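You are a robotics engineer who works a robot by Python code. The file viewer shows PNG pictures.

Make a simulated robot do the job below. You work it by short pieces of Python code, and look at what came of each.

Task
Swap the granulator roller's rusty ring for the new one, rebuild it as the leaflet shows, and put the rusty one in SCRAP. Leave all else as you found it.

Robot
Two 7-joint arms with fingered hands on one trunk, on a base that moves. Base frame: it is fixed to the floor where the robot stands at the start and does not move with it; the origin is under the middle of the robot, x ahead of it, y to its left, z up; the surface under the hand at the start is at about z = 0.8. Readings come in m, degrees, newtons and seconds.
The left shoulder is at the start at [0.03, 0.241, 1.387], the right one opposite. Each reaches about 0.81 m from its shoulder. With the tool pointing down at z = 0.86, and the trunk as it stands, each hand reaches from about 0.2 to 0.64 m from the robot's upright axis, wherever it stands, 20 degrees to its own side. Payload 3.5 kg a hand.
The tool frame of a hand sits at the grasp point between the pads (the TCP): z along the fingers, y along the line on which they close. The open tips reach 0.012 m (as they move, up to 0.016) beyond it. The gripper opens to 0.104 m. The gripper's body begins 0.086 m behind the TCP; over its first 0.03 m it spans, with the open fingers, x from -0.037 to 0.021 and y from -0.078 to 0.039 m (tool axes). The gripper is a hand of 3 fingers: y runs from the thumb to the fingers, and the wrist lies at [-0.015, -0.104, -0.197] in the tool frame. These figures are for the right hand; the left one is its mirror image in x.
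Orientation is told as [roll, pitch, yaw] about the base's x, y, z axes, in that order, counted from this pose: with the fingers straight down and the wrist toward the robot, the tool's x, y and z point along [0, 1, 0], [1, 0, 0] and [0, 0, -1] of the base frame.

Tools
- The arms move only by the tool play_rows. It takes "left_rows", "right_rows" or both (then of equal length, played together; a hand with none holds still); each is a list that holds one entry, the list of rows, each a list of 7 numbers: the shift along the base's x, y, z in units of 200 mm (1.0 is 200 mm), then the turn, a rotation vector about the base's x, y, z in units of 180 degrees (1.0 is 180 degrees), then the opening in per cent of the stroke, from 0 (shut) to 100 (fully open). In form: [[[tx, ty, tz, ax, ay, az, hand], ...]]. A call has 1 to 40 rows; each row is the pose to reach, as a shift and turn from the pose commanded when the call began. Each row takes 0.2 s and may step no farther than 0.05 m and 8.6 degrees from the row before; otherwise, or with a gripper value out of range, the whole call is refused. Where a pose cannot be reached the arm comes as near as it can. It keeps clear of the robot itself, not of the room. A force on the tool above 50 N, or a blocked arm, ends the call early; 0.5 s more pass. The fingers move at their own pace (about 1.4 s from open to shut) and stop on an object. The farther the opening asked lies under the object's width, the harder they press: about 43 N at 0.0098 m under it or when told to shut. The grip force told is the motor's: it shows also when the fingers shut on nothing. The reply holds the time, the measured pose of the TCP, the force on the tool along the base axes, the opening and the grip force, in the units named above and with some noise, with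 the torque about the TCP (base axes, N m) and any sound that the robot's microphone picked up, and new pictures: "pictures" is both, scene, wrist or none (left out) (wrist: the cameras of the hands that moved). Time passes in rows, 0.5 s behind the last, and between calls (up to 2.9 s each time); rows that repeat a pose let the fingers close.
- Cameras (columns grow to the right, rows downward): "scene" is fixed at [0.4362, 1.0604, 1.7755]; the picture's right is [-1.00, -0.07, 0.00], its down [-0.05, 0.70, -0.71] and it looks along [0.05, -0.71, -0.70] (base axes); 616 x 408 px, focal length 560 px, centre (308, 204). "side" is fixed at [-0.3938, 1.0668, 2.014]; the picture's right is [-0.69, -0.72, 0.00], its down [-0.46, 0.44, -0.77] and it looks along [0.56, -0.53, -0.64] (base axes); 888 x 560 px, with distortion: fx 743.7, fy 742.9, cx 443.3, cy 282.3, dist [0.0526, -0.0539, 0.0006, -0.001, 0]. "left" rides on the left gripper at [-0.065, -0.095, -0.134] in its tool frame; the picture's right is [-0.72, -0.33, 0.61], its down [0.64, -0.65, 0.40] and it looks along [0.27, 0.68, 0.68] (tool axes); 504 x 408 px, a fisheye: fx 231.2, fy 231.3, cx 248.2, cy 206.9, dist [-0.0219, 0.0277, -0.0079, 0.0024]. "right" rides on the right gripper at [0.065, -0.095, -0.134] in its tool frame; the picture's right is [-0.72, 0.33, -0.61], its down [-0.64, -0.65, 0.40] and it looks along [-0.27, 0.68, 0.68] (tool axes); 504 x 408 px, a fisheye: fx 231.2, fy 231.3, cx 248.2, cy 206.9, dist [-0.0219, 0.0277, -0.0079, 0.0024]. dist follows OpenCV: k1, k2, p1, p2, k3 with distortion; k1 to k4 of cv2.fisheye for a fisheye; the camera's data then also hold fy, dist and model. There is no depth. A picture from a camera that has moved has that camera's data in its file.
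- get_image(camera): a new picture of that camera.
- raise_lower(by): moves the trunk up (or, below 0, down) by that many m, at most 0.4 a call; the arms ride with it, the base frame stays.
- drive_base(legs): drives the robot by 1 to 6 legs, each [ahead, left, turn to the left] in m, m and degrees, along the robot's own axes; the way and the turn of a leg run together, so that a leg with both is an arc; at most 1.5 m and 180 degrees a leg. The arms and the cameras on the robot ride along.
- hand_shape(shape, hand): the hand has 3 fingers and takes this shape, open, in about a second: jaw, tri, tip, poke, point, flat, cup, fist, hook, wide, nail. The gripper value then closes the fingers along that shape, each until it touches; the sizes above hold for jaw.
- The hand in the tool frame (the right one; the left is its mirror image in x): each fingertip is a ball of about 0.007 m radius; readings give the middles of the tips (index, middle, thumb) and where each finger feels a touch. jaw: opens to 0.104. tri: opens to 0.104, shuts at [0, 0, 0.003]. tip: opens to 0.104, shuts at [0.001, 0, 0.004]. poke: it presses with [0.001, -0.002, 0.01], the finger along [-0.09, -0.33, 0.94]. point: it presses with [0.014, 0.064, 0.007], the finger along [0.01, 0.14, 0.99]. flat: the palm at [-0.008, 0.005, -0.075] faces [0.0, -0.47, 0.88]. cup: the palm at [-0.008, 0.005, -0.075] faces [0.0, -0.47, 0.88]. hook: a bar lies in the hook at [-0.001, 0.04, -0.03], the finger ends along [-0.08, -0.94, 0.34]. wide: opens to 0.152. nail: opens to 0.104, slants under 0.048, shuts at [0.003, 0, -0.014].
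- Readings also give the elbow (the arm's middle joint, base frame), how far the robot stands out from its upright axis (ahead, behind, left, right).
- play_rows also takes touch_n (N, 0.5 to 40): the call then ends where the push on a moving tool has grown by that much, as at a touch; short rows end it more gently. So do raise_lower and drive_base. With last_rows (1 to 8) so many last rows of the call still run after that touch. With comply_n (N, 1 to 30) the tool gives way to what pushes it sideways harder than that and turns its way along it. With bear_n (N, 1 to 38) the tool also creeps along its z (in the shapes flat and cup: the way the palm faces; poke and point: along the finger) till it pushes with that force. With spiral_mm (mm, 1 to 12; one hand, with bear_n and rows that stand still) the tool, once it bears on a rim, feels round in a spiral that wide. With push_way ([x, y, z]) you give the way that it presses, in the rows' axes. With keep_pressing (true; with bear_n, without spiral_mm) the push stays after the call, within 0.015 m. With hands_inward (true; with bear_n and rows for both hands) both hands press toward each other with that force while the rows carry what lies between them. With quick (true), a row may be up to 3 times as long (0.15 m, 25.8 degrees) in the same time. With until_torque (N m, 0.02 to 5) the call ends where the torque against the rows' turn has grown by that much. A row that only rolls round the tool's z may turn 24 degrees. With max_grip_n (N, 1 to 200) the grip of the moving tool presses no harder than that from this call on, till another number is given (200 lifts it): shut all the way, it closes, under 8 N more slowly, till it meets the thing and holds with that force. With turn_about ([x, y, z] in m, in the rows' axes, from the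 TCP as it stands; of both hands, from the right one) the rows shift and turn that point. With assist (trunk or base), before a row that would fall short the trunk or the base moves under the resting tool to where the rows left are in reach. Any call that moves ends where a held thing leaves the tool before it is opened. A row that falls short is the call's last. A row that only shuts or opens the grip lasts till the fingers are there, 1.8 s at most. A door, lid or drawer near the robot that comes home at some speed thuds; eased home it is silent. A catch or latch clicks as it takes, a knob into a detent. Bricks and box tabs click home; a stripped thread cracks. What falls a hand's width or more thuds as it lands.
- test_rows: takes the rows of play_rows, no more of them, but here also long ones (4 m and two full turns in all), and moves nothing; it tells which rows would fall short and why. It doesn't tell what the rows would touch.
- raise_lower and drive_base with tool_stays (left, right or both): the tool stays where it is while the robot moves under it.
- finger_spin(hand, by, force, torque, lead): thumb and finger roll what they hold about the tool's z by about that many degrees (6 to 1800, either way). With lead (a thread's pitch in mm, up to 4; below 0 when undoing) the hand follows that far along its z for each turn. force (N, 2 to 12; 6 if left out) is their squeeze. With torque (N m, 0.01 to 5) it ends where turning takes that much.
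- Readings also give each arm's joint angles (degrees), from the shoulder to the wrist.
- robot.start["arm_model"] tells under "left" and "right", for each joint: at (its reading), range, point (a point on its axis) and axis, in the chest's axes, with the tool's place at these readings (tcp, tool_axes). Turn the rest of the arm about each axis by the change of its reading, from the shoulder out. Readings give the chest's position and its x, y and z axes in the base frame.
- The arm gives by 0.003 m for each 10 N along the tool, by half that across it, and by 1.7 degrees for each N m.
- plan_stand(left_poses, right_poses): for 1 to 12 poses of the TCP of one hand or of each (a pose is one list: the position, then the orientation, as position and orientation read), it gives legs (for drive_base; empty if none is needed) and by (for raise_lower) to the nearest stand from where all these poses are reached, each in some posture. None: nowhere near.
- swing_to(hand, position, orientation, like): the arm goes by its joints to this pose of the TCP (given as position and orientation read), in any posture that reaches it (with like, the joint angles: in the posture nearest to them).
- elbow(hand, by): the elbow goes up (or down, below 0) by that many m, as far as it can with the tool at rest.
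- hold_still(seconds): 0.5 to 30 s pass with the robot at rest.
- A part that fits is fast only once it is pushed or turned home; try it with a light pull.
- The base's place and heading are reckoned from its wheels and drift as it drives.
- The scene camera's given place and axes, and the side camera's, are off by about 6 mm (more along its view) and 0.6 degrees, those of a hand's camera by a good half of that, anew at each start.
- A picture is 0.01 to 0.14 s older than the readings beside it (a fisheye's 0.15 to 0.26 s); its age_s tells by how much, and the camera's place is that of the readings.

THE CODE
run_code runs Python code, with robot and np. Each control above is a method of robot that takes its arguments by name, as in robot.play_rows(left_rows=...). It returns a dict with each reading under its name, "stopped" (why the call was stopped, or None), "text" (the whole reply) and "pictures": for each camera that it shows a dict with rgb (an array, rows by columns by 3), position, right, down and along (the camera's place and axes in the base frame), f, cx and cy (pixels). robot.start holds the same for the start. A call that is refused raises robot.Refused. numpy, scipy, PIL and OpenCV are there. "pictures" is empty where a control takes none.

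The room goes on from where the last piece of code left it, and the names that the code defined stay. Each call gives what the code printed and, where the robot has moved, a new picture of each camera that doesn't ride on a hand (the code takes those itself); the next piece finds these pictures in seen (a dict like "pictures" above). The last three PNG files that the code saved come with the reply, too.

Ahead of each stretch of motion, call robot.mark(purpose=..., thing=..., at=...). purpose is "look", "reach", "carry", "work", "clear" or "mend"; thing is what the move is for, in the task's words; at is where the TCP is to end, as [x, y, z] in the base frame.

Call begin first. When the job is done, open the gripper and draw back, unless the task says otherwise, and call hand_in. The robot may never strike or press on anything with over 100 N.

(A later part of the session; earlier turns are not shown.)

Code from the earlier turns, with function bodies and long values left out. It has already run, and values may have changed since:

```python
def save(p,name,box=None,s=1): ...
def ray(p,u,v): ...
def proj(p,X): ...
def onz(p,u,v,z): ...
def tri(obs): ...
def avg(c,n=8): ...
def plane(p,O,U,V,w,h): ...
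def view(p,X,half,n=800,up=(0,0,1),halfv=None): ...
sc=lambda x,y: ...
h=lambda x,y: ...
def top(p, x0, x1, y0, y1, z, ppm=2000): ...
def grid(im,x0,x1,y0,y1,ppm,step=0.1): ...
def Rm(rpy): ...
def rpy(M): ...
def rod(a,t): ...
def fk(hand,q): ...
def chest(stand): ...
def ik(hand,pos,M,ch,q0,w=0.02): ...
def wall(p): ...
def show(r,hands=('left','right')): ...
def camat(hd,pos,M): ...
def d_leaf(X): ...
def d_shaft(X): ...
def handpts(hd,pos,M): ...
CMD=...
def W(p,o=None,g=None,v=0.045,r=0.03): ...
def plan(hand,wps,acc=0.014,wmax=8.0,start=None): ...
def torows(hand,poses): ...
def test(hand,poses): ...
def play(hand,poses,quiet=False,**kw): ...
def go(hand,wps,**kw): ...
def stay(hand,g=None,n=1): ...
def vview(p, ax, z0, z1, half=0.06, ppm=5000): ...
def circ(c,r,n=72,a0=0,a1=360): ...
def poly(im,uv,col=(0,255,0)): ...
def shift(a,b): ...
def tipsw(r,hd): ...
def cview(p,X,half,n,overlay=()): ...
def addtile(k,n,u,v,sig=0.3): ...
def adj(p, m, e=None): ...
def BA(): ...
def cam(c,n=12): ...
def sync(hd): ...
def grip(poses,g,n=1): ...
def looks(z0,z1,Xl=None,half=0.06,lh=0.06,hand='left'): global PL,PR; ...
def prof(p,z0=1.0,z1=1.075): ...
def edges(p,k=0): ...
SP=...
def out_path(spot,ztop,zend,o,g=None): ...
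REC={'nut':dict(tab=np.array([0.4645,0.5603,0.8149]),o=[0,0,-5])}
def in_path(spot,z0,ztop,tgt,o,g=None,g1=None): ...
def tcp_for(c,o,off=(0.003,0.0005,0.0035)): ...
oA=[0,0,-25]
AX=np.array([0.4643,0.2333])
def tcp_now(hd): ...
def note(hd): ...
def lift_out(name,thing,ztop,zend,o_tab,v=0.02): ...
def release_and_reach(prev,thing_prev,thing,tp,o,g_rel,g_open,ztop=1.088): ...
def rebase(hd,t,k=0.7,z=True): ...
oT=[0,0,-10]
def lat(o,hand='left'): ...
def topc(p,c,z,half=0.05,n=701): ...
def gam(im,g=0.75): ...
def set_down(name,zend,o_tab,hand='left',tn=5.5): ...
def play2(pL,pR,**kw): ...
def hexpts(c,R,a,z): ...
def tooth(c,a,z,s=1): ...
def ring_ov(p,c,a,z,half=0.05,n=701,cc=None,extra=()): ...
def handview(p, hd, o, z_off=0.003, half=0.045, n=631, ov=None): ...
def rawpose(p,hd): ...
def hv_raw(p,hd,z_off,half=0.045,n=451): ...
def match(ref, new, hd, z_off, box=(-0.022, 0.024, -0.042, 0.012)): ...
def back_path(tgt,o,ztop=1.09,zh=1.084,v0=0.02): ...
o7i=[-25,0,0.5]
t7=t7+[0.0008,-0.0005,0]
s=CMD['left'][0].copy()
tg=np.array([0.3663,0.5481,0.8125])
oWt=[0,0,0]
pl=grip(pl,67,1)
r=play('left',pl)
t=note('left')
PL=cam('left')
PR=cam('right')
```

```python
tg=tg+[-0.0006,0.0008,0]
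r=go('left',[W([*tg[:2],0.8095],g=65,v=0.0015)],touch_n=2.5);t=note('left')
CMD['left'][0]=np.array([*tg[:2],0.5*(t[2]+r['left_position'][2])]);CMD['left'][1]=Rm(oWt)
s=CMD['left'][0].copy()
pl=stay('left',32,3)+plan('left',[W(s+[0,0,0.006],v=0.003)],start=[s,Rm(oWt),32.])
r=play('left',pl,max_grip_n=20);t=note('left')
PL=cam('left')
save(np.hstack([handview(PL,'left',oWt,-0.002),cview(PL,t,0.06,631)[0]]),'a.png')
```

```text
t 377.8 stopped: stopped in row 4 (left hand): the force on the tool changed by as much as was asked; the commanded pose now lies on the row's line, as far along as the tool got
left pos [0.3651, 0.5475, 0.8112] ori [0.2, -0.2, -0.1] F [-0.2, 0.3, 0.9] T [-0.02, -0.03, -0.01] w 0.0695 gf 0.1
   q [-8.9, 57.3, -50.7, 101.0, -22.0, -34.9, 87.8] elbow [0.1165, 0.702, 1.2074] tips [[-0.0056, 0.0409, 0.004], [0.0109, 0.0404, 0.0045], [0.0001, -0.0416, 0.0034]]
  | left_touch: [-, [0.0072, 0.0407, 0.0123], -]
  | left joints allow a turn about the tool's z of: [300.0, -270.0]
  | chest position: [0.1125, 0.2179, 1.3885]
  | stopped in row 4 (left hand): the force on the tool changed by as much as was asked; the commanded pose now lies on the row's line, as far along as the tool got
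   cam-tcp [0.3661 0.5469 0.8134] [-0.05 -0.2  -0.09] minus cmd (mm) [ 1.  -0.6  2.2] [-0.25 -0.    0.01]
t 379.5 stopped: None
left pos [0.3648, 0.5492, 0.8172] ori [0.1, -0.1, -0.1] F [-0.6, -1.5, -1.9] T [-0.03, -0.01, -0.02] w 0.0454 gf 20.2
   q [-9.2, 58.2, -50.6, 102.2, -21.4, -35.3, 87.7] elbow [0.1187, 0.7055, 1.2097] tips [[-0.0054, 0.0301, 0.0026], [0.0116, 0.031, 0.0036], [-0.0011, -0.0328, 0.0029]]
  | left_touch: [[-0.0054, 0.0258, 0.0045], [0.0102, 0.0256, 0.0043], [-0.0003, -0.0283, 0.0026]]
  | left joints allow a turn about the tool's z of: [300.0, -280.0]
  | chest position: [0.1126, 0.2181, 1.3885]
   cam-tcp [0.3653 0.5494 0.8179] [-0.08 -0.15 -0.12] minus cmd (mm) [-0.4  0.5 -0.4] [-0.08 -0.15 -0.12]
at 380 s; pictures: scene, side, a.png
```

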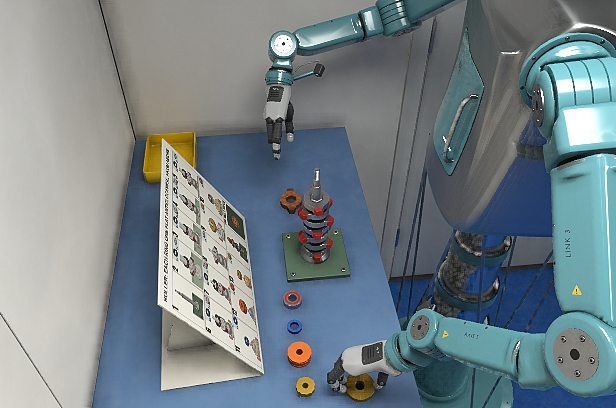

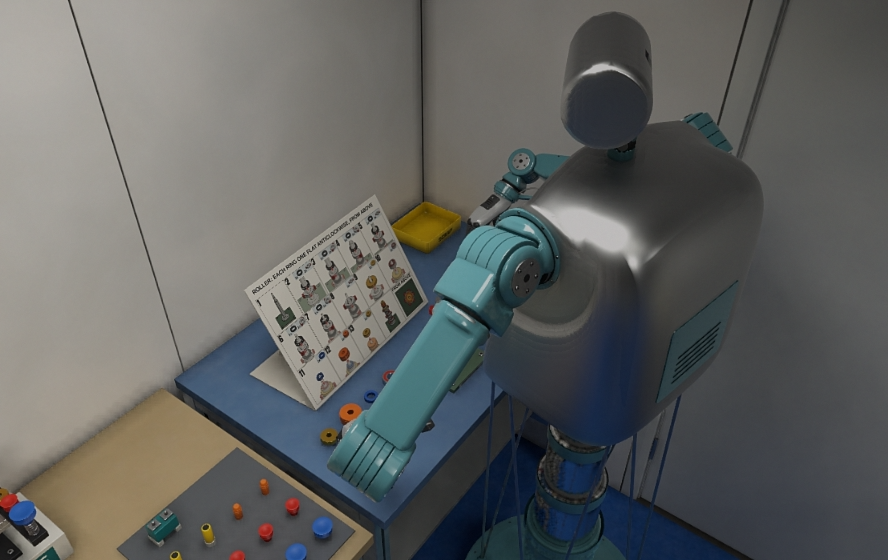

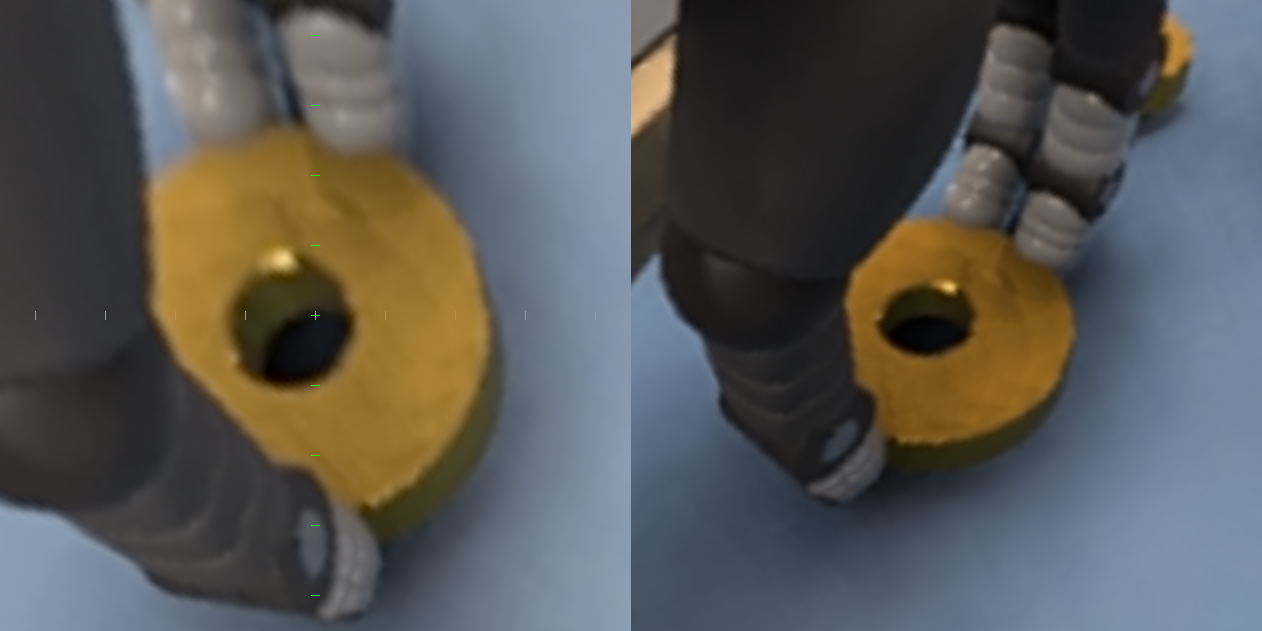

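```python
tW=np.array([0.4635,0.2305,0.999])
robot.mark(purpose='carry',thing='brass washer',at=list(tW))
pl=plan('left',back_path(tW,oA),acc=0.011);pl=grip(pl,pl[-1][2],1);test('left',pl)
r=play('left',pl);t=note('left')
def hover_look(z0,z1,z_off,half=0.045,ppm=None):
    global PL,PR
    PL=cam('left');PR=cam('right');ppm=ppm or int(700/(z1-z0))
    a=vview(PR,AX,z0,z1,ppm=ppm,half=half)[0][:700]
    t,M=rawpose(PL,'left');b=handview(PL,'left',None,z_off,half=0.035,n=701)[:700]
    if a.shape[0]<700: a=np.vstack([a,np.zeros((700-a.shape[0],a.shape[1],3),np.uint8)])
    save(np.hstack([a,b]),'a.png');print('ppm',ppm,'width',a.shape[1])
hover_look(1.03,1.10,-0.002)
```

```text
19 rows: every row is in reach
left fingertips at the last pose, as now bent (base frame): [[0.487, 0.211, 1.079], [0.495, 0.228, 1.079], [0.432, 0.243, 1.08]]
t 383.5 stopped: None
left pos [0.4623, 0.2297, 1.082] ori [0.2, -0.1, -25.0] F [0.1, -0.7, -2.2] T [0.02, -0.01, -0.01] w 0.0448 gf 20.1
   q [38.4, 19.4, -61.8, 125.8, 17.4, -95.8, 47.8] elbow [0.3206, 0.5351, 1.159] tips [[-0.0063, 0.0292, 0.0046], [0.0113, 0.03, 0.0042], [-0.001, -0.0334, 0.0026]]
  | left_touch: [[-0.0038, 0.0251, 0.0046], [0.0108, 0.0256, 0.0038], [0.0003, -0.0275, 0.0026]]
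  | left joints allow a turn about the tool's z of: [230.0, -30.0]
  | chest position: [0.1127, 0.2179, 1.3889]
   cam-tcp [0.4638 0.23   1.0831] [  0.06  -0.15 -25.02] minus cmd (mm) [ 0.3 -0.5 -0.9] [ 0.06 -0.15 -0.02]
ppm 9999 width 900
at 384 s; pictures: scene, side, a.png
```

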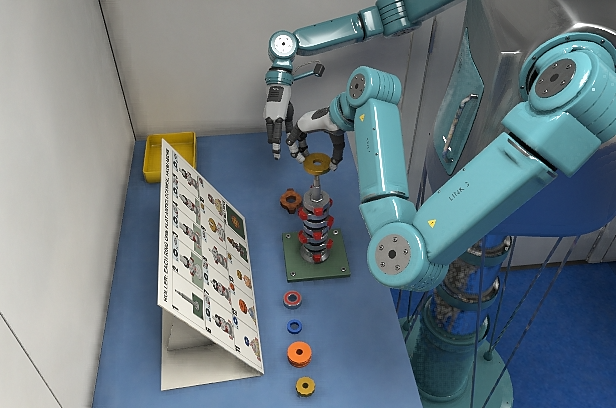

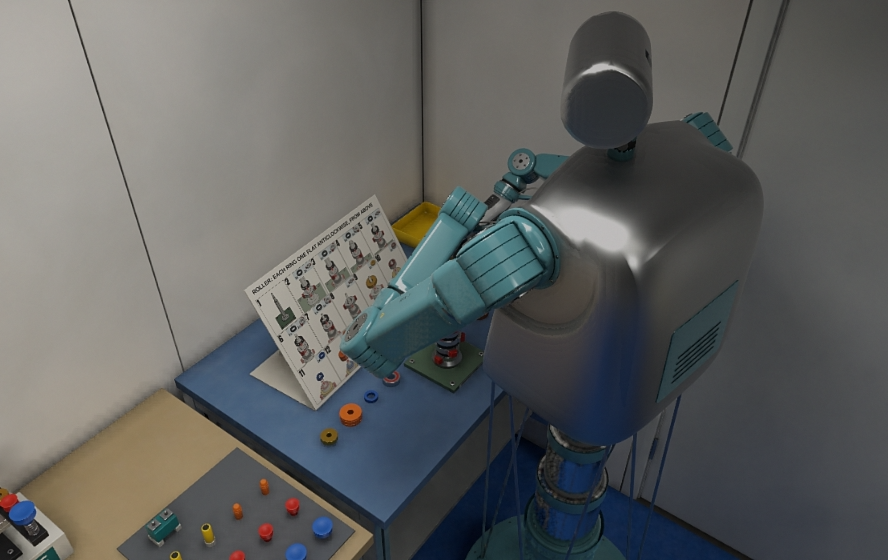

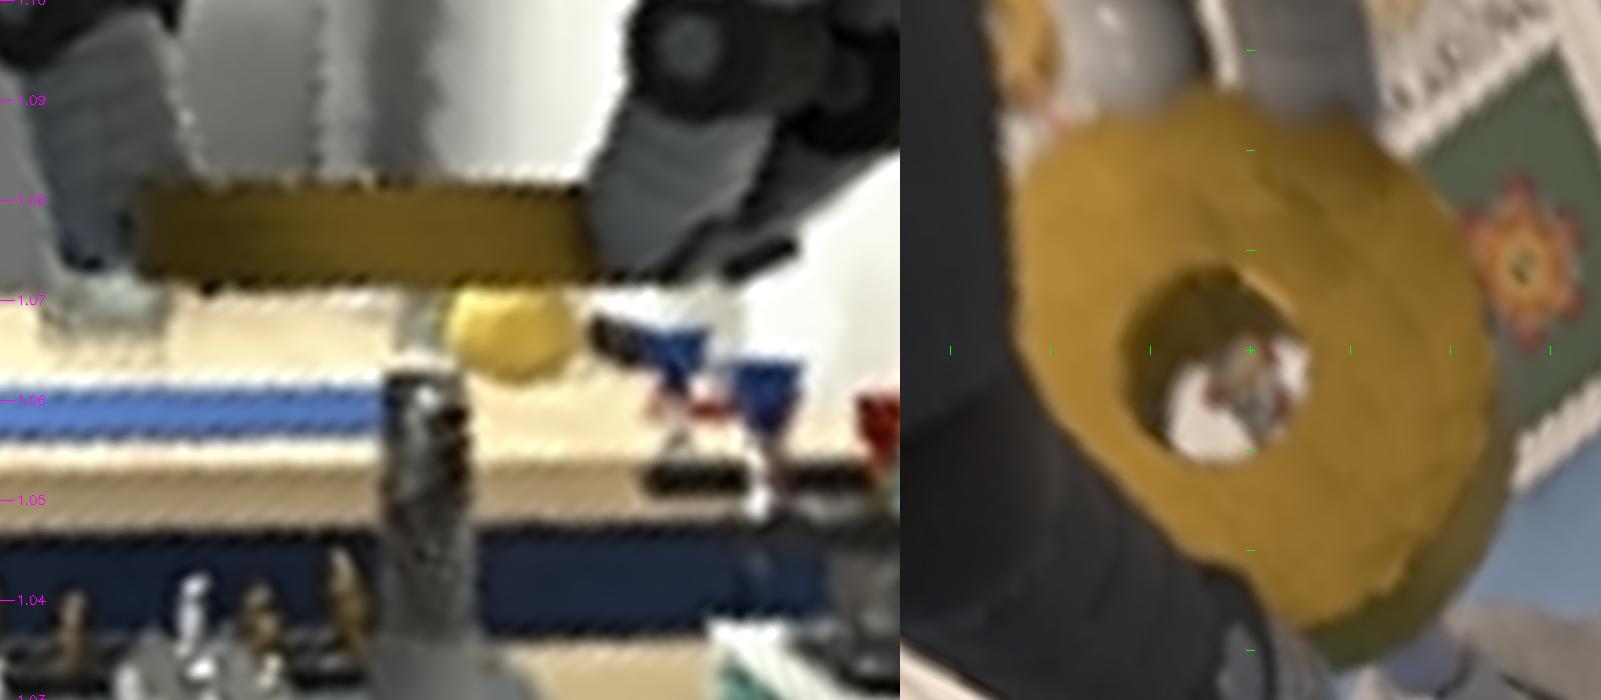

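```python
robot.mark(purpose='work',thing='brass washer',at=list(tW))
pl=plan('left',[W([*tW[:2],1.04],v=0.016,r=0),W([*tW[:2],1.0365],v=0.002)]);pl=grip(pl,pl[-1][2],1)
r=play('left',pl);t=note('left')
hover_look(0.99,1.06,-0.002)
```

```text
t 385.0 stopped: None
left pos [0.4625, 0.229, 1.035] ori [0.2, -0.2, -25.0] F [-0.1, 0.3, -1.5] T [-0.01, -0.02, 0.04] w 0.0448 gf 20.2
   q [34.7, 21.4, -65.6, 121.3, 12.8, -87.4, 48.6] elbow [0.3002, 0.5458, 1.1531] tips [[-0.0063, 0.0292, 0.0046], [0.0113, 0.03, 0.0042], [-0.001, -0.0334, 0.0026]]
  | left_touch: [[-0.0048, 0.0248, 0.005], [0.01, 0.0266, 0.0034], [-0.0001, -0.028, 0.0032]]
  | left joints allow a turn about the tool's z of: [230.0, -50.0]
  | chest position: [0.1126, 0.218, 1.389]
   cam-tcp [0.4631 0.2299 1.0352] [  0.08  -0.12 -24.9 ] minus cmd (mm) [-0.4 -0.6 -1.3] [ 0.08 -0.12  0.1 ]
ppm 9999 width 900
at 385 s; pictures: scene, side, a.png
```

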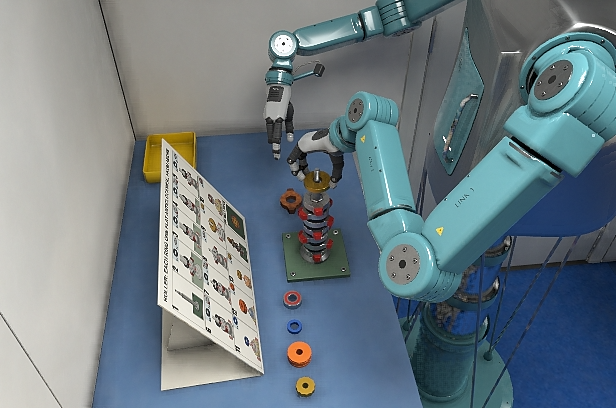

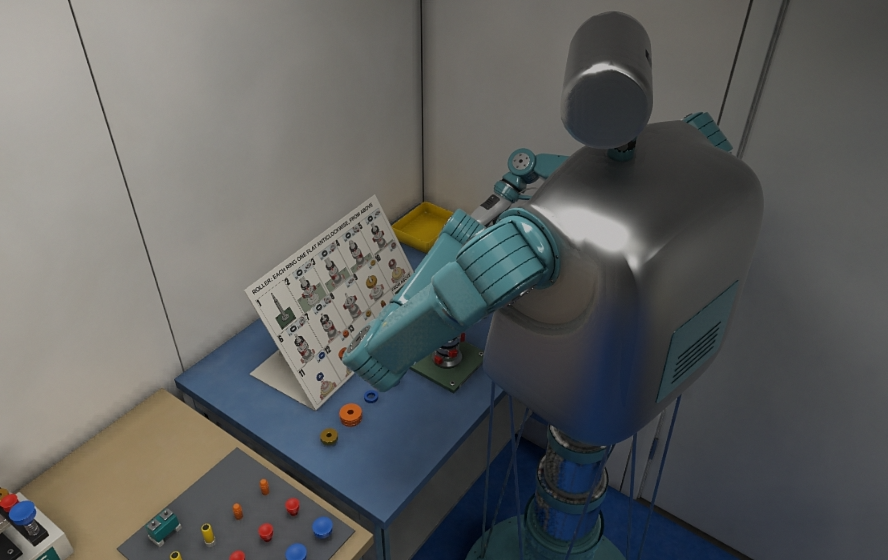

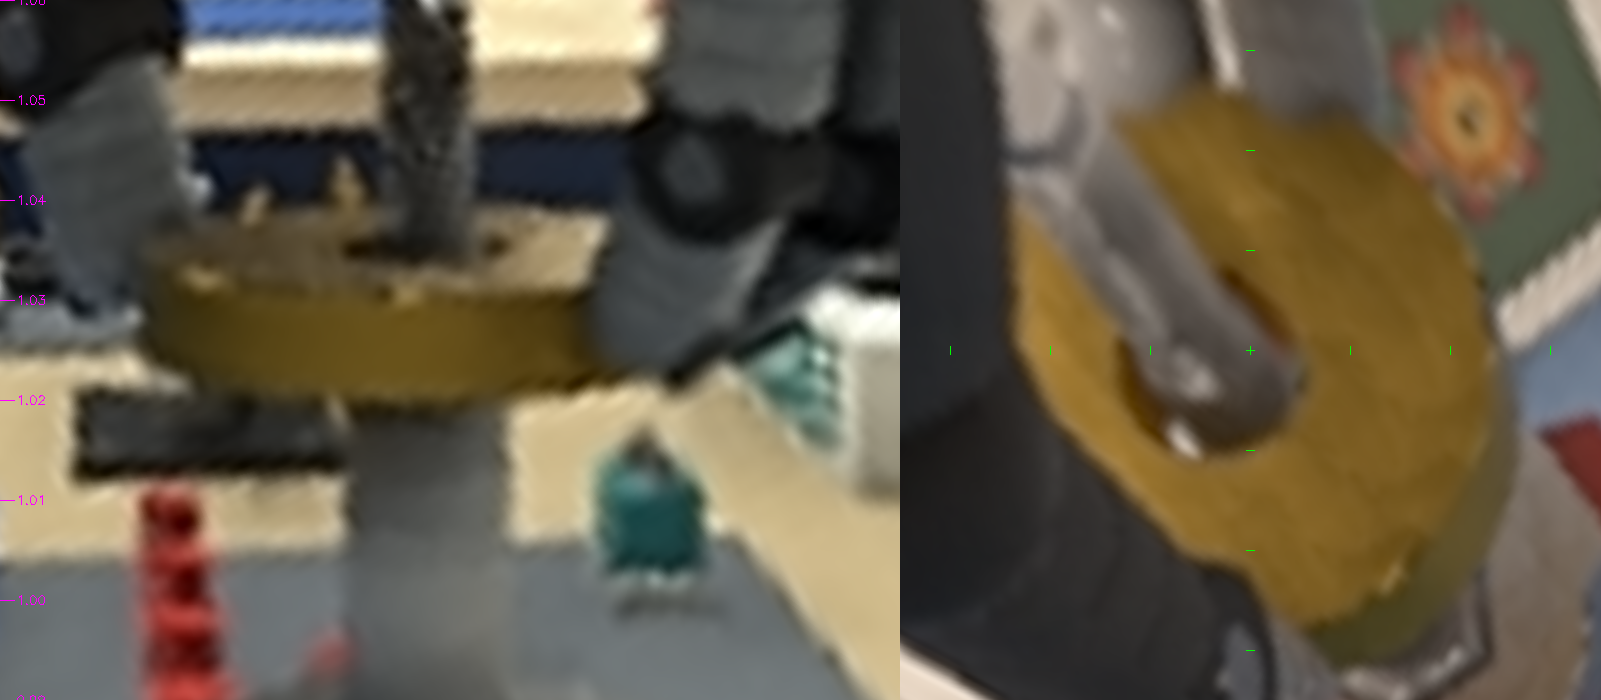

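```python
def seat(tq,zs,tn=4.5,slow=None):
    z=CMD['left'][0][2]
    r=go('left',[W([*tq[:2],max(z-0.008,zs)],v=0.0025,r=0),W([*tq[:2],zs+0.006],v=0.005,r=0),W([*tq[:2],zs-0.005],v=0.0025)] if z-zs>0.016 else [W([*tq[:2],zs-0.005],v=0.0025)],touch_n=tn);t=note('left')
    m=0.5*(t+np.array(r['left_position']));return r,m
r,m=seat(tW,0.999,tn=5);print(m)
hover_look(0.96,1.03,-0.002)
```

```text
t 388.2 stopped: stopped in row 13 (left hand): the force on the tool changed by as much as was asked; the commanded pose now lies on the row's line, as far along as the tool got
left pos [0.4624, 0.2292, 0.9982] ori [0.2, -0.1, -25.0] F [-0.1, 0.0, -0.7] T [-0.01, 0.0, -0.02] w 0.0452 gf 19.8
   q [31.6, 22.0, -67.1, 116.5, 9.3, -80.8, 48.6] elbow [0.2863, 0.5462, 1.1438] tips [[-0.0063, 0.0292, 0.0046], [0.0113, 0.03, 0.0042], [-0.001, -0.0334, 0.0026]]
  | left_touch: [[-0.0052, 0.0252, 0.0036], [0.0096, 0.0256, 0.0041], [0.0002, -0.0279, 0.0028]]
  | left joints allow a turn about the tool's z of: [220.0, -60.0]
  | chest position: [0.1124, 0.2181, 1.3889]
  | stopped in row 13 (left hand): the force on the tool changed by as much as was asked; the commanded pose now lies on the row's line, as far along as the tool got
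   cam-tcp [0.464  0.2288 0.9991] [  0.05  -0.1  -24.88] minus cmd (mm) [ 1.6 -0.4  0.9] [-0.15  0.    0.12]
[0.4632 0.229  0.9987]
ppm 9999 width 900
at 388 s; pictures: scene, side, a.png
```

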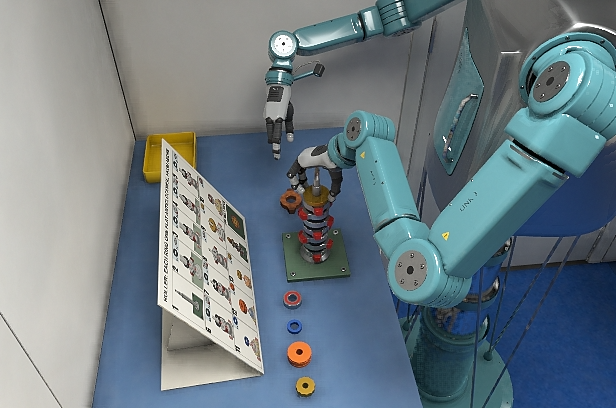

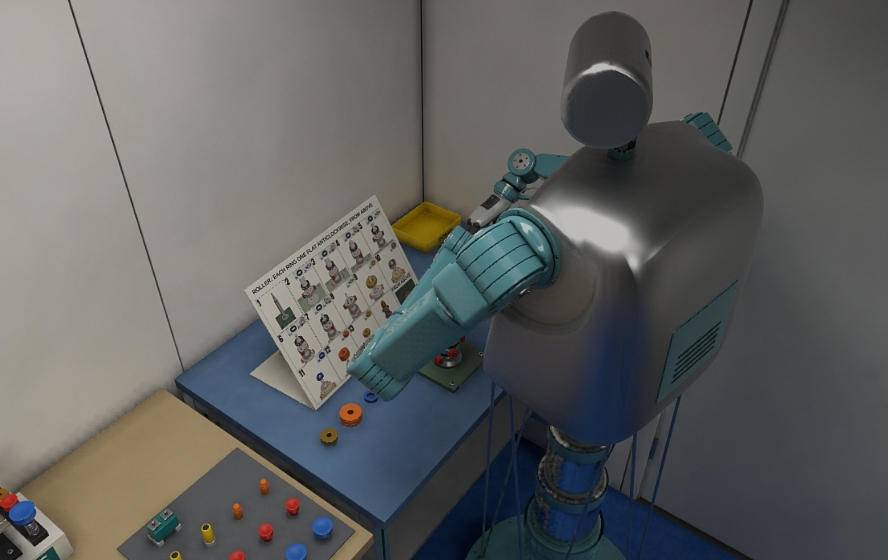

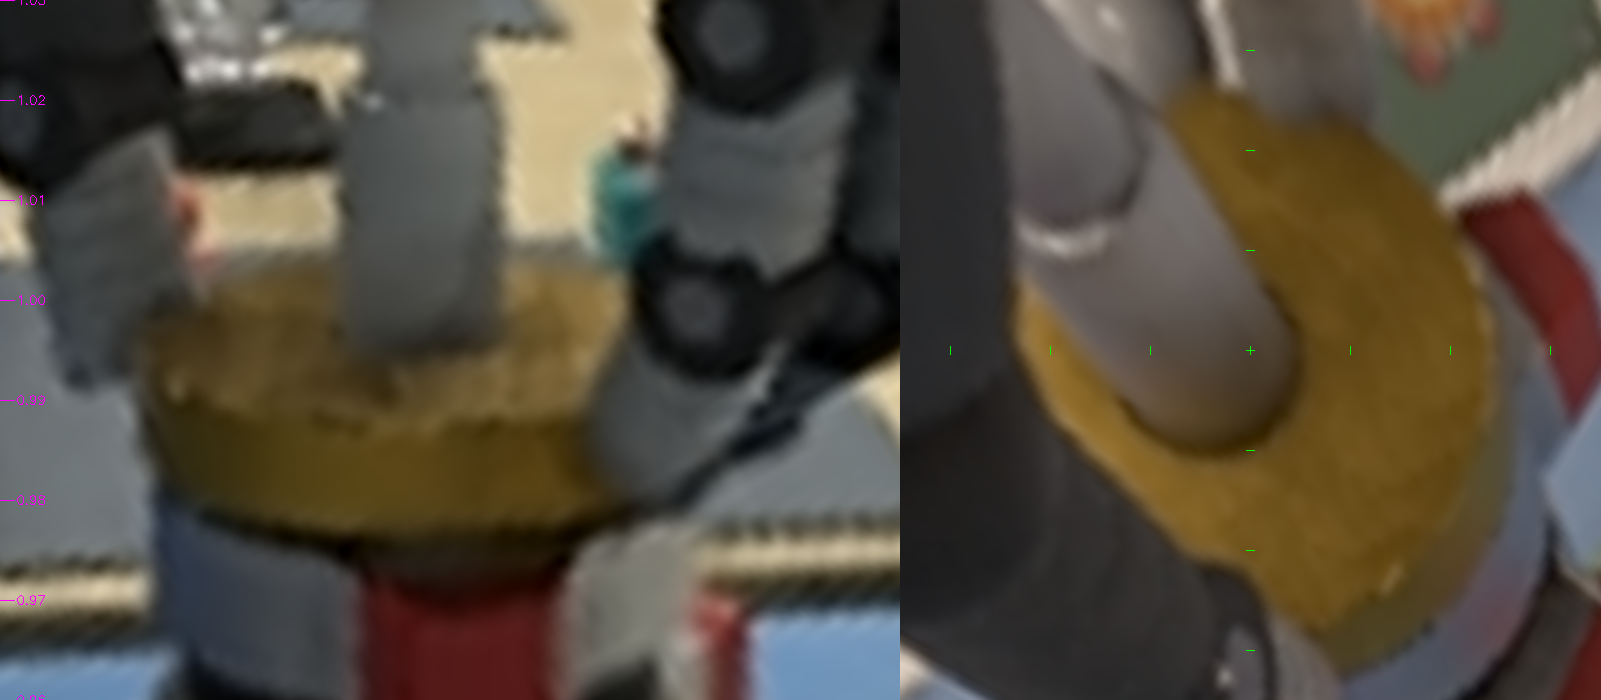

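```python
print(CMD['left'], CMD['right'])
print(REC.keys())
for k,v in REC.items():
    print(k,{a:(np.round(b,4) if isinstance(b,(list,tuple,np.ndarray)) and np.size(b)<10 else type(b)) for a,b in v.items() if a not in('tab_pic','rel_pic')}, [a for a in v])
print(SP)
```

```text
[array([0.4624, 0.2292, 0.9982]), array([[ 0.4226,  0.9063,  0.0031],
       [ 0.9063, -0.4226,  0.0024],
       [ 0.0035,  0.0017, -1.    ]]), 32.0] [array([0.55, 0.04, 0.96]), array([[-0.9591,  0.2549, -0.1235],
       [ 0.2258,  0.9513,  0.2101],
       [ 0.171 ,  0.1736, -0.9698]]), 70.0]
dict_keys(['nut', 'pulley', 'blue', 'bearing', 'washer', 'r7', 'r6', 's5', 'rusty', 'new'])
nut {'tab': array([0.4645, 0.5603, 0.8149]), 'o': array([ 0,  0, -5])} ['tab', 'o']
pulley {'sh': array([0.4626, 0.2308, 1.035 ]), 'sh_meas': array([0.4636, 0.23  , 1.0363]), 'o': array([  0,   0, -25]), 'g': <class 'int'>, 'tab': array([0.48  , 0.49  , 0.8163]), 'tab_meas': array([0.4821, 0.4906, 0.8173]), 'o_tab': array([  0,   0, -10])} ['sh', 'sh_meas', 'o', 'g', 'tab', 'tab_meas', 'o_tab']
blue {'sh': array([0.463 , 0.2317, 1.0217]), 'sh_meas': array([0.4634, 0.231 , 1.0229]), 'o': array([  0,   0, -25]), 'g': <class 'int'>, 'tab': array([0.495, 0.425, 0.813]), 'tab_meas': array([0.4943, 0.4245, 0.813 ]), 'o_tab': array([  0,   0, -10])} ['sh', 'sh_meas', 'o', 'g', 'tab', 'tab_meas', 'o_tab', 'tab_pic']
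bearing {'sh': array([0.463 , 0.2317, 1.0095]), 'sh_meas': array([0.4622, 0.2304, 1.0099]), 'o': array([  0,   0, -25]), 'g': <class 'int'>, 'tab': array([0.505 , 0.36  , 0.8127]), 'tab_meas': array([0.5048, 0.3597, 0.8127]), 'o_tab': array([  0,   0, -10])} ['sh', 'sh_meas', 'o', 'g', 'tab', 'tab_meas', 'o_tab', 'tab_pic']
washer {'sh': array([0.463 , 0.2317, 0.9962]), 'sh_meas': array([0.4635, 0.2302, 0.9961]), 'o': array([  0,   0, -25]), 'g': <class 'int'>, 'tab': array([0.365 , 0.55  , 0.8124]), 'tab_meas': array([0.3664, 0.5482, 0.8124]), 'o_tab': array([0, 0, 0])} ['sh', 'sh_meas', 'o', 'g', 'tab', 'tab_meas', 'o_tab', 'tab_pic']
r7 {'sh': array([0.4638, 0.2349, 0.9828]), 'sh_meas': array([0.4644, 0.2367, 0.9823]), 'o': array([-25,   0,   0]), 'g': <class 'int'>, 'sh_pic': <class 'dict'>, 'tab': array([0.38  , 0.465 , 0.8136]), 'tab_meas': array([0.3812, 0.4652, 0.8136]), 'o_tab': array([-25,   0,   0])} ['sh', 'sh_meas', 'o', 'g', 'sh_pic', 'tab', 'tab_meas', 'o_tab', 'tab_pic', 'rel_pic']
r6 {'sh': array([0.465 , 0.2348, 0.9587]), 'sh_meas': array([0.4648, 0.2346, 0.9589]), 'o': array([-25,   0, -42]), 'g': <class 'int'>, 'sh_pic': <class 'dict'>, 'top_pic': <class 'dict'>, 'tab': array([0.392 , 0.368 , 0.8119]), 'tab_meas': array([0.3925, 0.3668, 0.8129]), 'o_tab': array([-25,   0, -42])} ['sh', 'sh_meas', 'o', 'g', 'sh_pic', 'top_pic', 'tab', 'tab_meas', 'o_tab', 'tab_pic', 'rel_pic']
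s5 {'sh': array([0.4636, 0.2348, 0.9481]), 'sh_meas': array([0.4639, 0.2354, 0.9468]), 'o': array([-25,   0,   8]), 'g': <class 'int'>, 'sh_pic': <class 'dict'>, 'top_pic': <class 'dict'>, 'top': array([0.4632, 0.2341, 1.085 ])} ['sh', 'sh_meas', 'o', 'g', 'sh_pic', 'top_pic', 'top']
rusty {'sh': array([0.4656, 0.2323, 0.9346]), 'sh_meas': array([0.4662, 0.2321, 0.9355]), 'o': array([25,  0, 70]), 'g': <class 'int'>, 'sh_pic': <class 'dict'>, 'tab': array([0.535 , 0.06  , 0.8134]), 'tab_meas': array([0.5349, 0.059 , 0.8144]), 'o_tab': array([25,  0,  8])} ['sh', 'sh_meas', 'o', 'g', 'sh_pic', 'tab', 'tab_meas', 'o_tab', 'tab_pic', 'rel_pic']
new {'tab': array([0.6405, 0.0056, 0.8127]), 'tab_meas': array([0.6404, 0.0052, 0.8139])} ['tab', 'tab_meas', 'tab_pic']
{'nut': array([0.465, 0.56 ]), 'pulley': array([0.48, 0.49]), 'blue': array([0.495, 0.425]), 'bearing': array([0.505, 0.36 ]), 'washer': array([0.365, 0.55 ]), 'r7': array([0.38 , 0.465]), 'r6': array([0.392, 0.368]), 'rusty': array([0.535, 0.06 ])}
at 388 s; pictures: none, as the robot has not moved
```

```python
save(cam('side',4)['rgb'],'b.png')
hover_look(0.97,1.07,0.003)
```

```text
ppm 6999 width 630
at 388 s; pictures: b.png, a.png
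```

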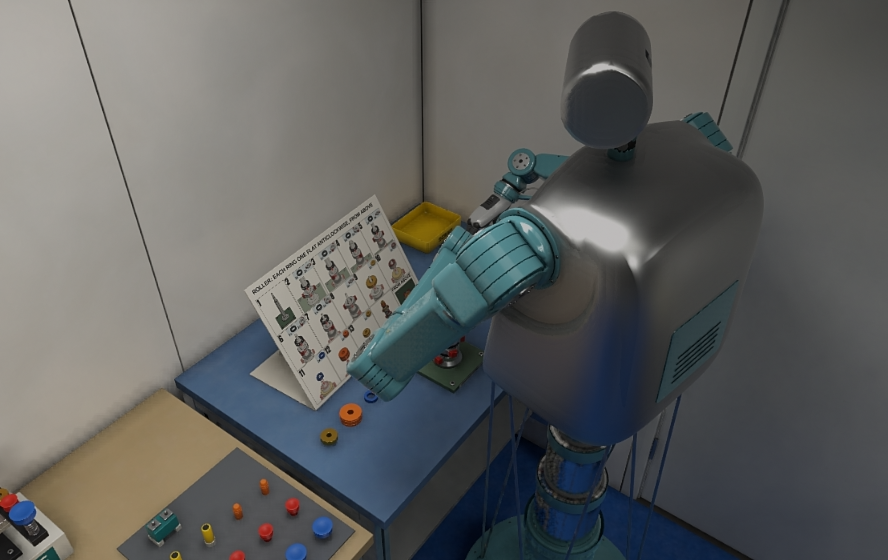

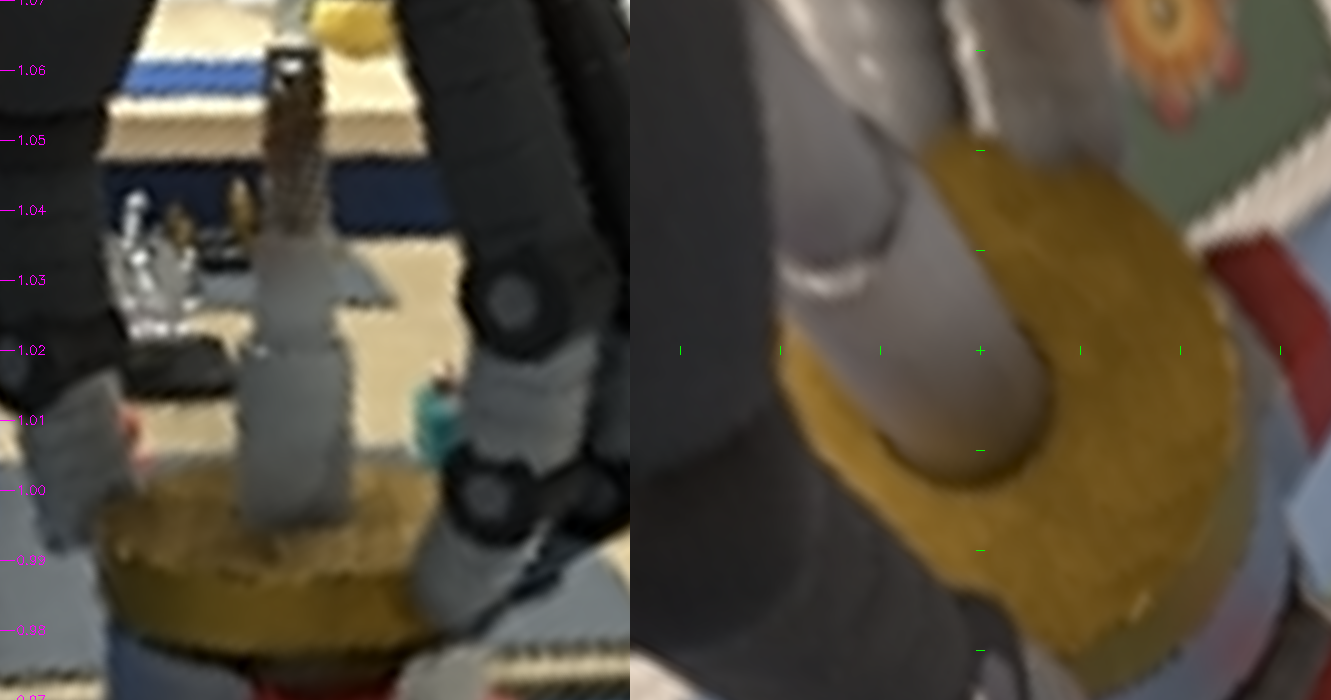

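```python
CMD['left']=[np.array([0.4632,0.2295,0.9985]),Rm(oA),32]
robot.mark(purpose='clear',thing='brass washer',at=[0.4632,0.2305,1.088])
ps=stay('left',66,2)
ps+=plan('left',[W([0.4632,0.2305,1.02],v=0.012,r=0),W([0.4632,0.2305,1.088],v=0.03)],start=[CMD['left'][0],CMD['left'][1],66])
r=play('left',ps,quiet=True);print(r['stopped'],r['left_position'],r['left_wrist_force'])
tb=np.array([0.5046,0.3597])
robot.mark(purpose='reach',thing='bearing',at=[*tb,0.8135])
w=out_path(tb,1.088,0.82,oT)
w[1]['g']=57
w+= [W([*tb,0.8145],v=0.004)]
ps=plan('left',w);print(len(ps))
r=play('left',ps+[ps[-1]])
t=note('left')
PL=cam('left');PR=cam('right')
d=match(REC['bearing']['tab_pic'],PL,'left',0.0)
save(np.hstack([handview(REC['bearing']['tab_pic'],'left',None,0.0),handview(PL,'left',None,0.0)]),'a.png')
save(vview(PR,AX,0.90,1.07,ppm=4500,half=0.06)[0],'b.png')
```

```text
None [0.4622, 0.2312, 1.0872] [-0.2, 0.2, -0.5]
13
t 394.0 stopped: None
left pos [0.5046, 0.3602, 0.8129] ori [0.1, -0.3, -10.1] F [-0.3, 0.8, 0.0] T [-0.02, 0.02, 0.0] w 0.0601 gf 0.0
   q [16.7, 26.5, -57.4, 83.8, -3.1, -45.1, 54.8] elbow [0.2212, 0.5713, 1.12] tips [[-0.0057, 0.0371, 0.0035], [0.0111, 0.0367, 0.0043], [-0.0001, -0.0383, 0.0032]]
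  | left joints allow a turn about the tool's z of: [40.0, -80.0]
  | chest position: [0.1125, 0.218, 1.3889]
   cam-tcp [0.5055 0.3584 0.8141] [  0.13  -0.31 -10.18] minus cmd (mm) [ 0.9 -1.3 -0.4] [ 0.13 -0.31 -0.18]
   match 0.80: part is -2.2 mm ahead, -0.4 mm left
at 394 s; pictures: scene, side, a.png, b.png
```

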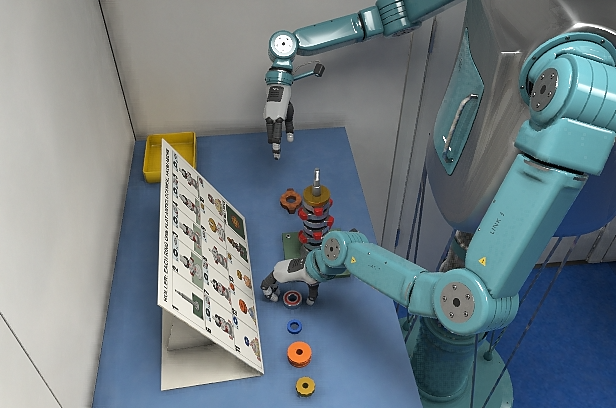

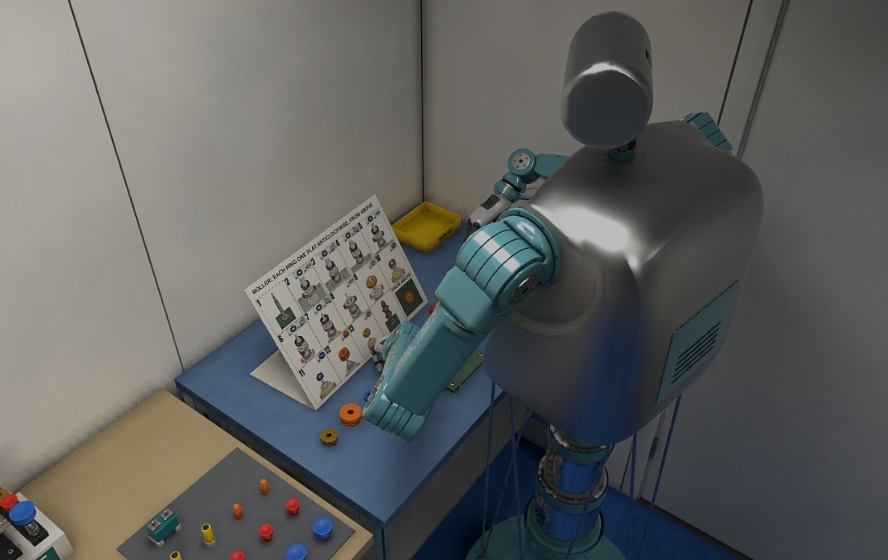

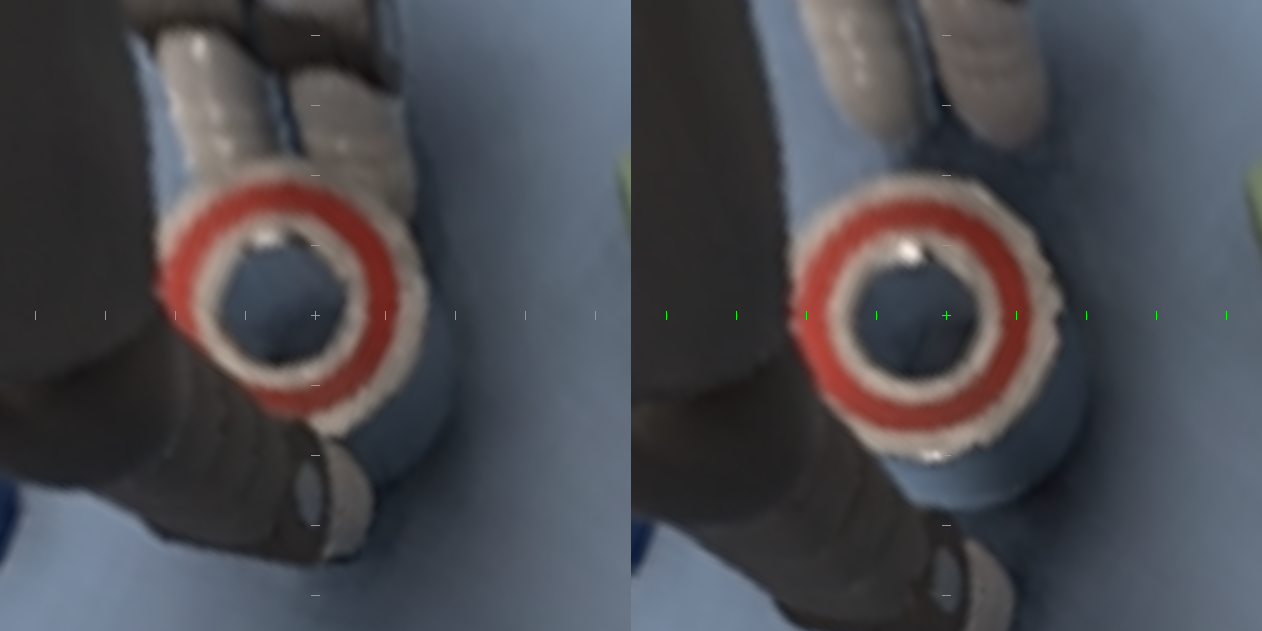

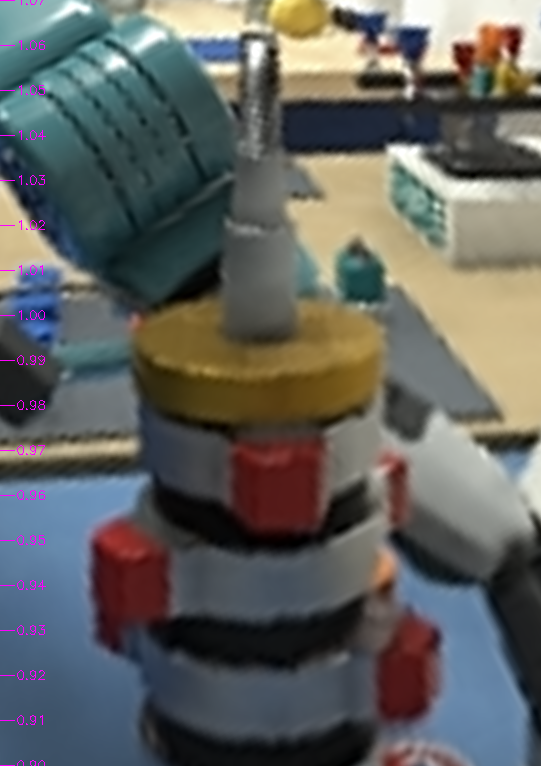

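```python
robot.mark(purpose='reach',thing='bearing',at=[0.5036,0.3602,0.8132])
p=np.array([0.5036,0.3602,0.8132]);M=CMD['left'][1]
r=play('left',[(p,M,57),(p,M,20),(p,M,20)],max_grip_n=18)
t=note('left');PL=cam('left');d=match(REC['bearing']['tab_pic'],PL,'left',0.0)
save(np.hstack([handview(REC['bearing']['tab_pic'],'left',None,0.0),handview(PL,'left',None,0.0)]),'b.png')
if r['left_gripper_width']>0.033:
    tq=np.array([0.4630,0.2303])
    robot.mark(purpose='carry',thing='bearing',at=[*tq,1.010])
    ps=plan('left',back_path(tq,oA,zh=1.082));r=play('left',ps+[ps[-1]]);t=note('left')
    hover_look(1.03,1.10,0.0)
```

```text
t 395.4 stopped: None
left pos [0.5028, 0.3605, 0.8122] ori [0.1, -0.2, -10.1] F [-0.4, -0.5, 0.5] T [0.02, -0.01, 0.0] w 0.0311 gf 18.1
   q [16.4, 26.7, -57.3, 83.9, -3.2, -45.0, 54.9] elbow [0.2188, 0.5712, 1.1228] tips [[-0.0065, 0.0209, 0.0048], [0.0119, 0.0214, 0.0039], [0.0, -0.0249, 0.0025]]
  | left_mean force: [-0.43, 0.02, 1.19]
  | left_touch: [[-0.0049, 0.0171, 0.0048], [0.0095, 0.0167, 0.0037], [-0.0002, -0.0208, 0.0032]]
  | right_mean force: [-0.23, 0.13, -0.05]
  | left joints allow a turn about the tool's z of: [40.0, -80.0]
  | chest position: [0.1124, 0.218, 1.3889]
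   cam-tcp [0.5033 0.3599 0.8133] [  0.1   -0.22 -10.23] minus cmd (mm) [-0.3 -0.3  0.1] [ 0.1  -0.22 -0.23]
   match 0.97: part is -1.8 mm ahead, -0.4 mm left
at 395 s; pictures: scene, side, b.png
```

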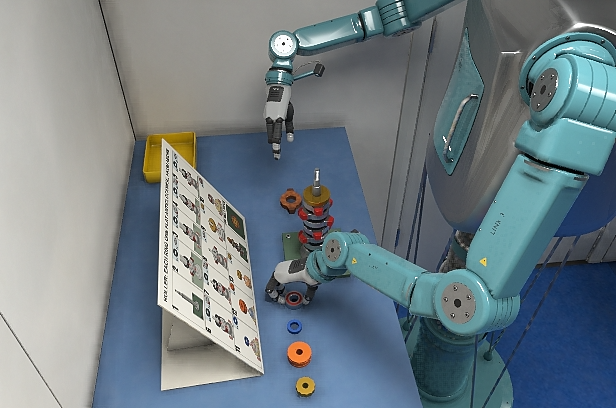

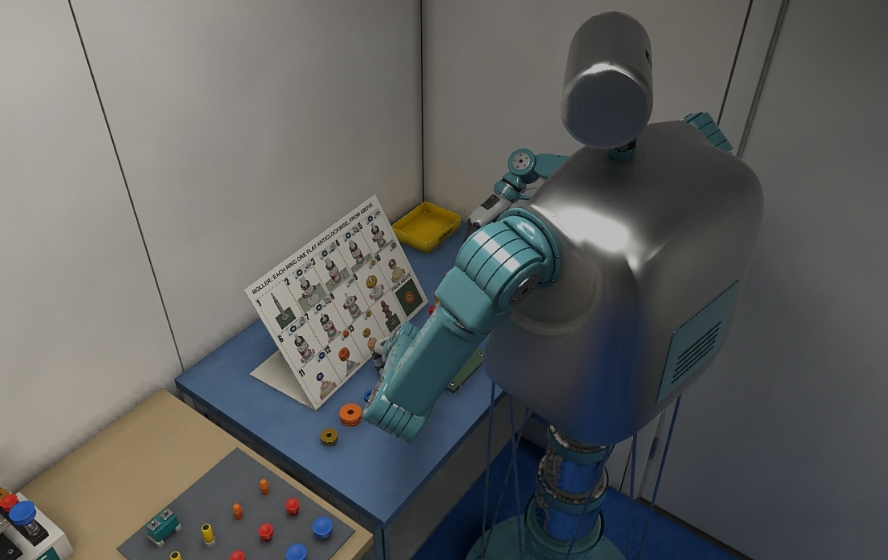

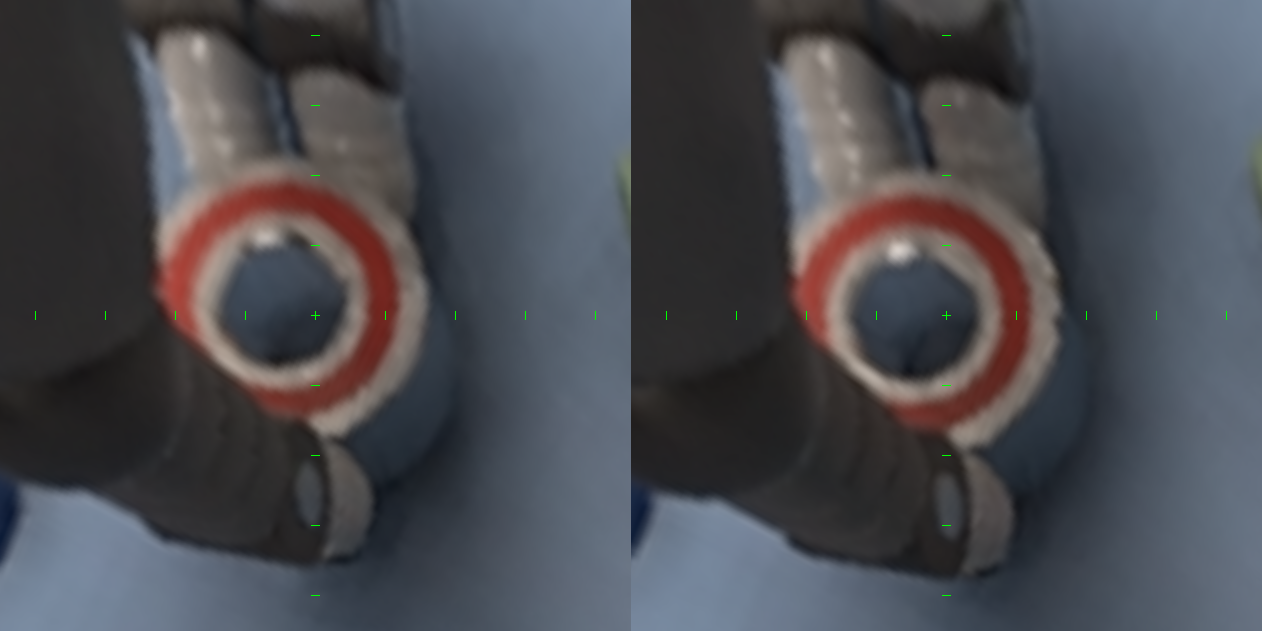

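```python
tq=np.array([0.4638,0.2302])
robot.mark(purpose='carry',thing='bearing',at=[*tq,1.010])
ps=plan('left',back_path(tq,oA,zh=1.082));r=play('left',ps+[ps[-1]]);t=note('left')
hover_look(1.03,1.10,0.0)
```

```text
t 399.2 stopped: None
left pos [0.4641, 0.2305, 1.0813] ori [0.0, -0.3, -24.9] F [-0.6, 0.0, -1.0] T [-0.01, 0.0, -0.01] w 0.0289 gf 18.6
   q [38.1, 19.8, -61.8, 125.8, 17.2, -95.1, 47.8] elbow [0.3158, 0.5358, 1.164] tips [[-0.0065, 0.0209, 0.0048], [0.0113, 0.0219, 0.0033], [0.0, -0.0249, 0.0025]]
  | left_touch: [[-0.0044, 0.0174, 0.004], [0.0089, 0.0172, 0.0038], [-0.0002, -0.0211, 0.003]]
  | left joints allow a turn about the tool's z of: [230.0, -30.0]
  | chest position: [0.1127, 0.218, 1.3885]
   cam-tcp [0.4644 0.2303 1.0811] [ -0.06  -0.28 -24.91] minus cmd (mm) [ 0.6  0.1 -0.9] [-0.06 -0.28  0.09]
ppm 9999 width 900
at 399 s; pictures: scene, side, a.png
```

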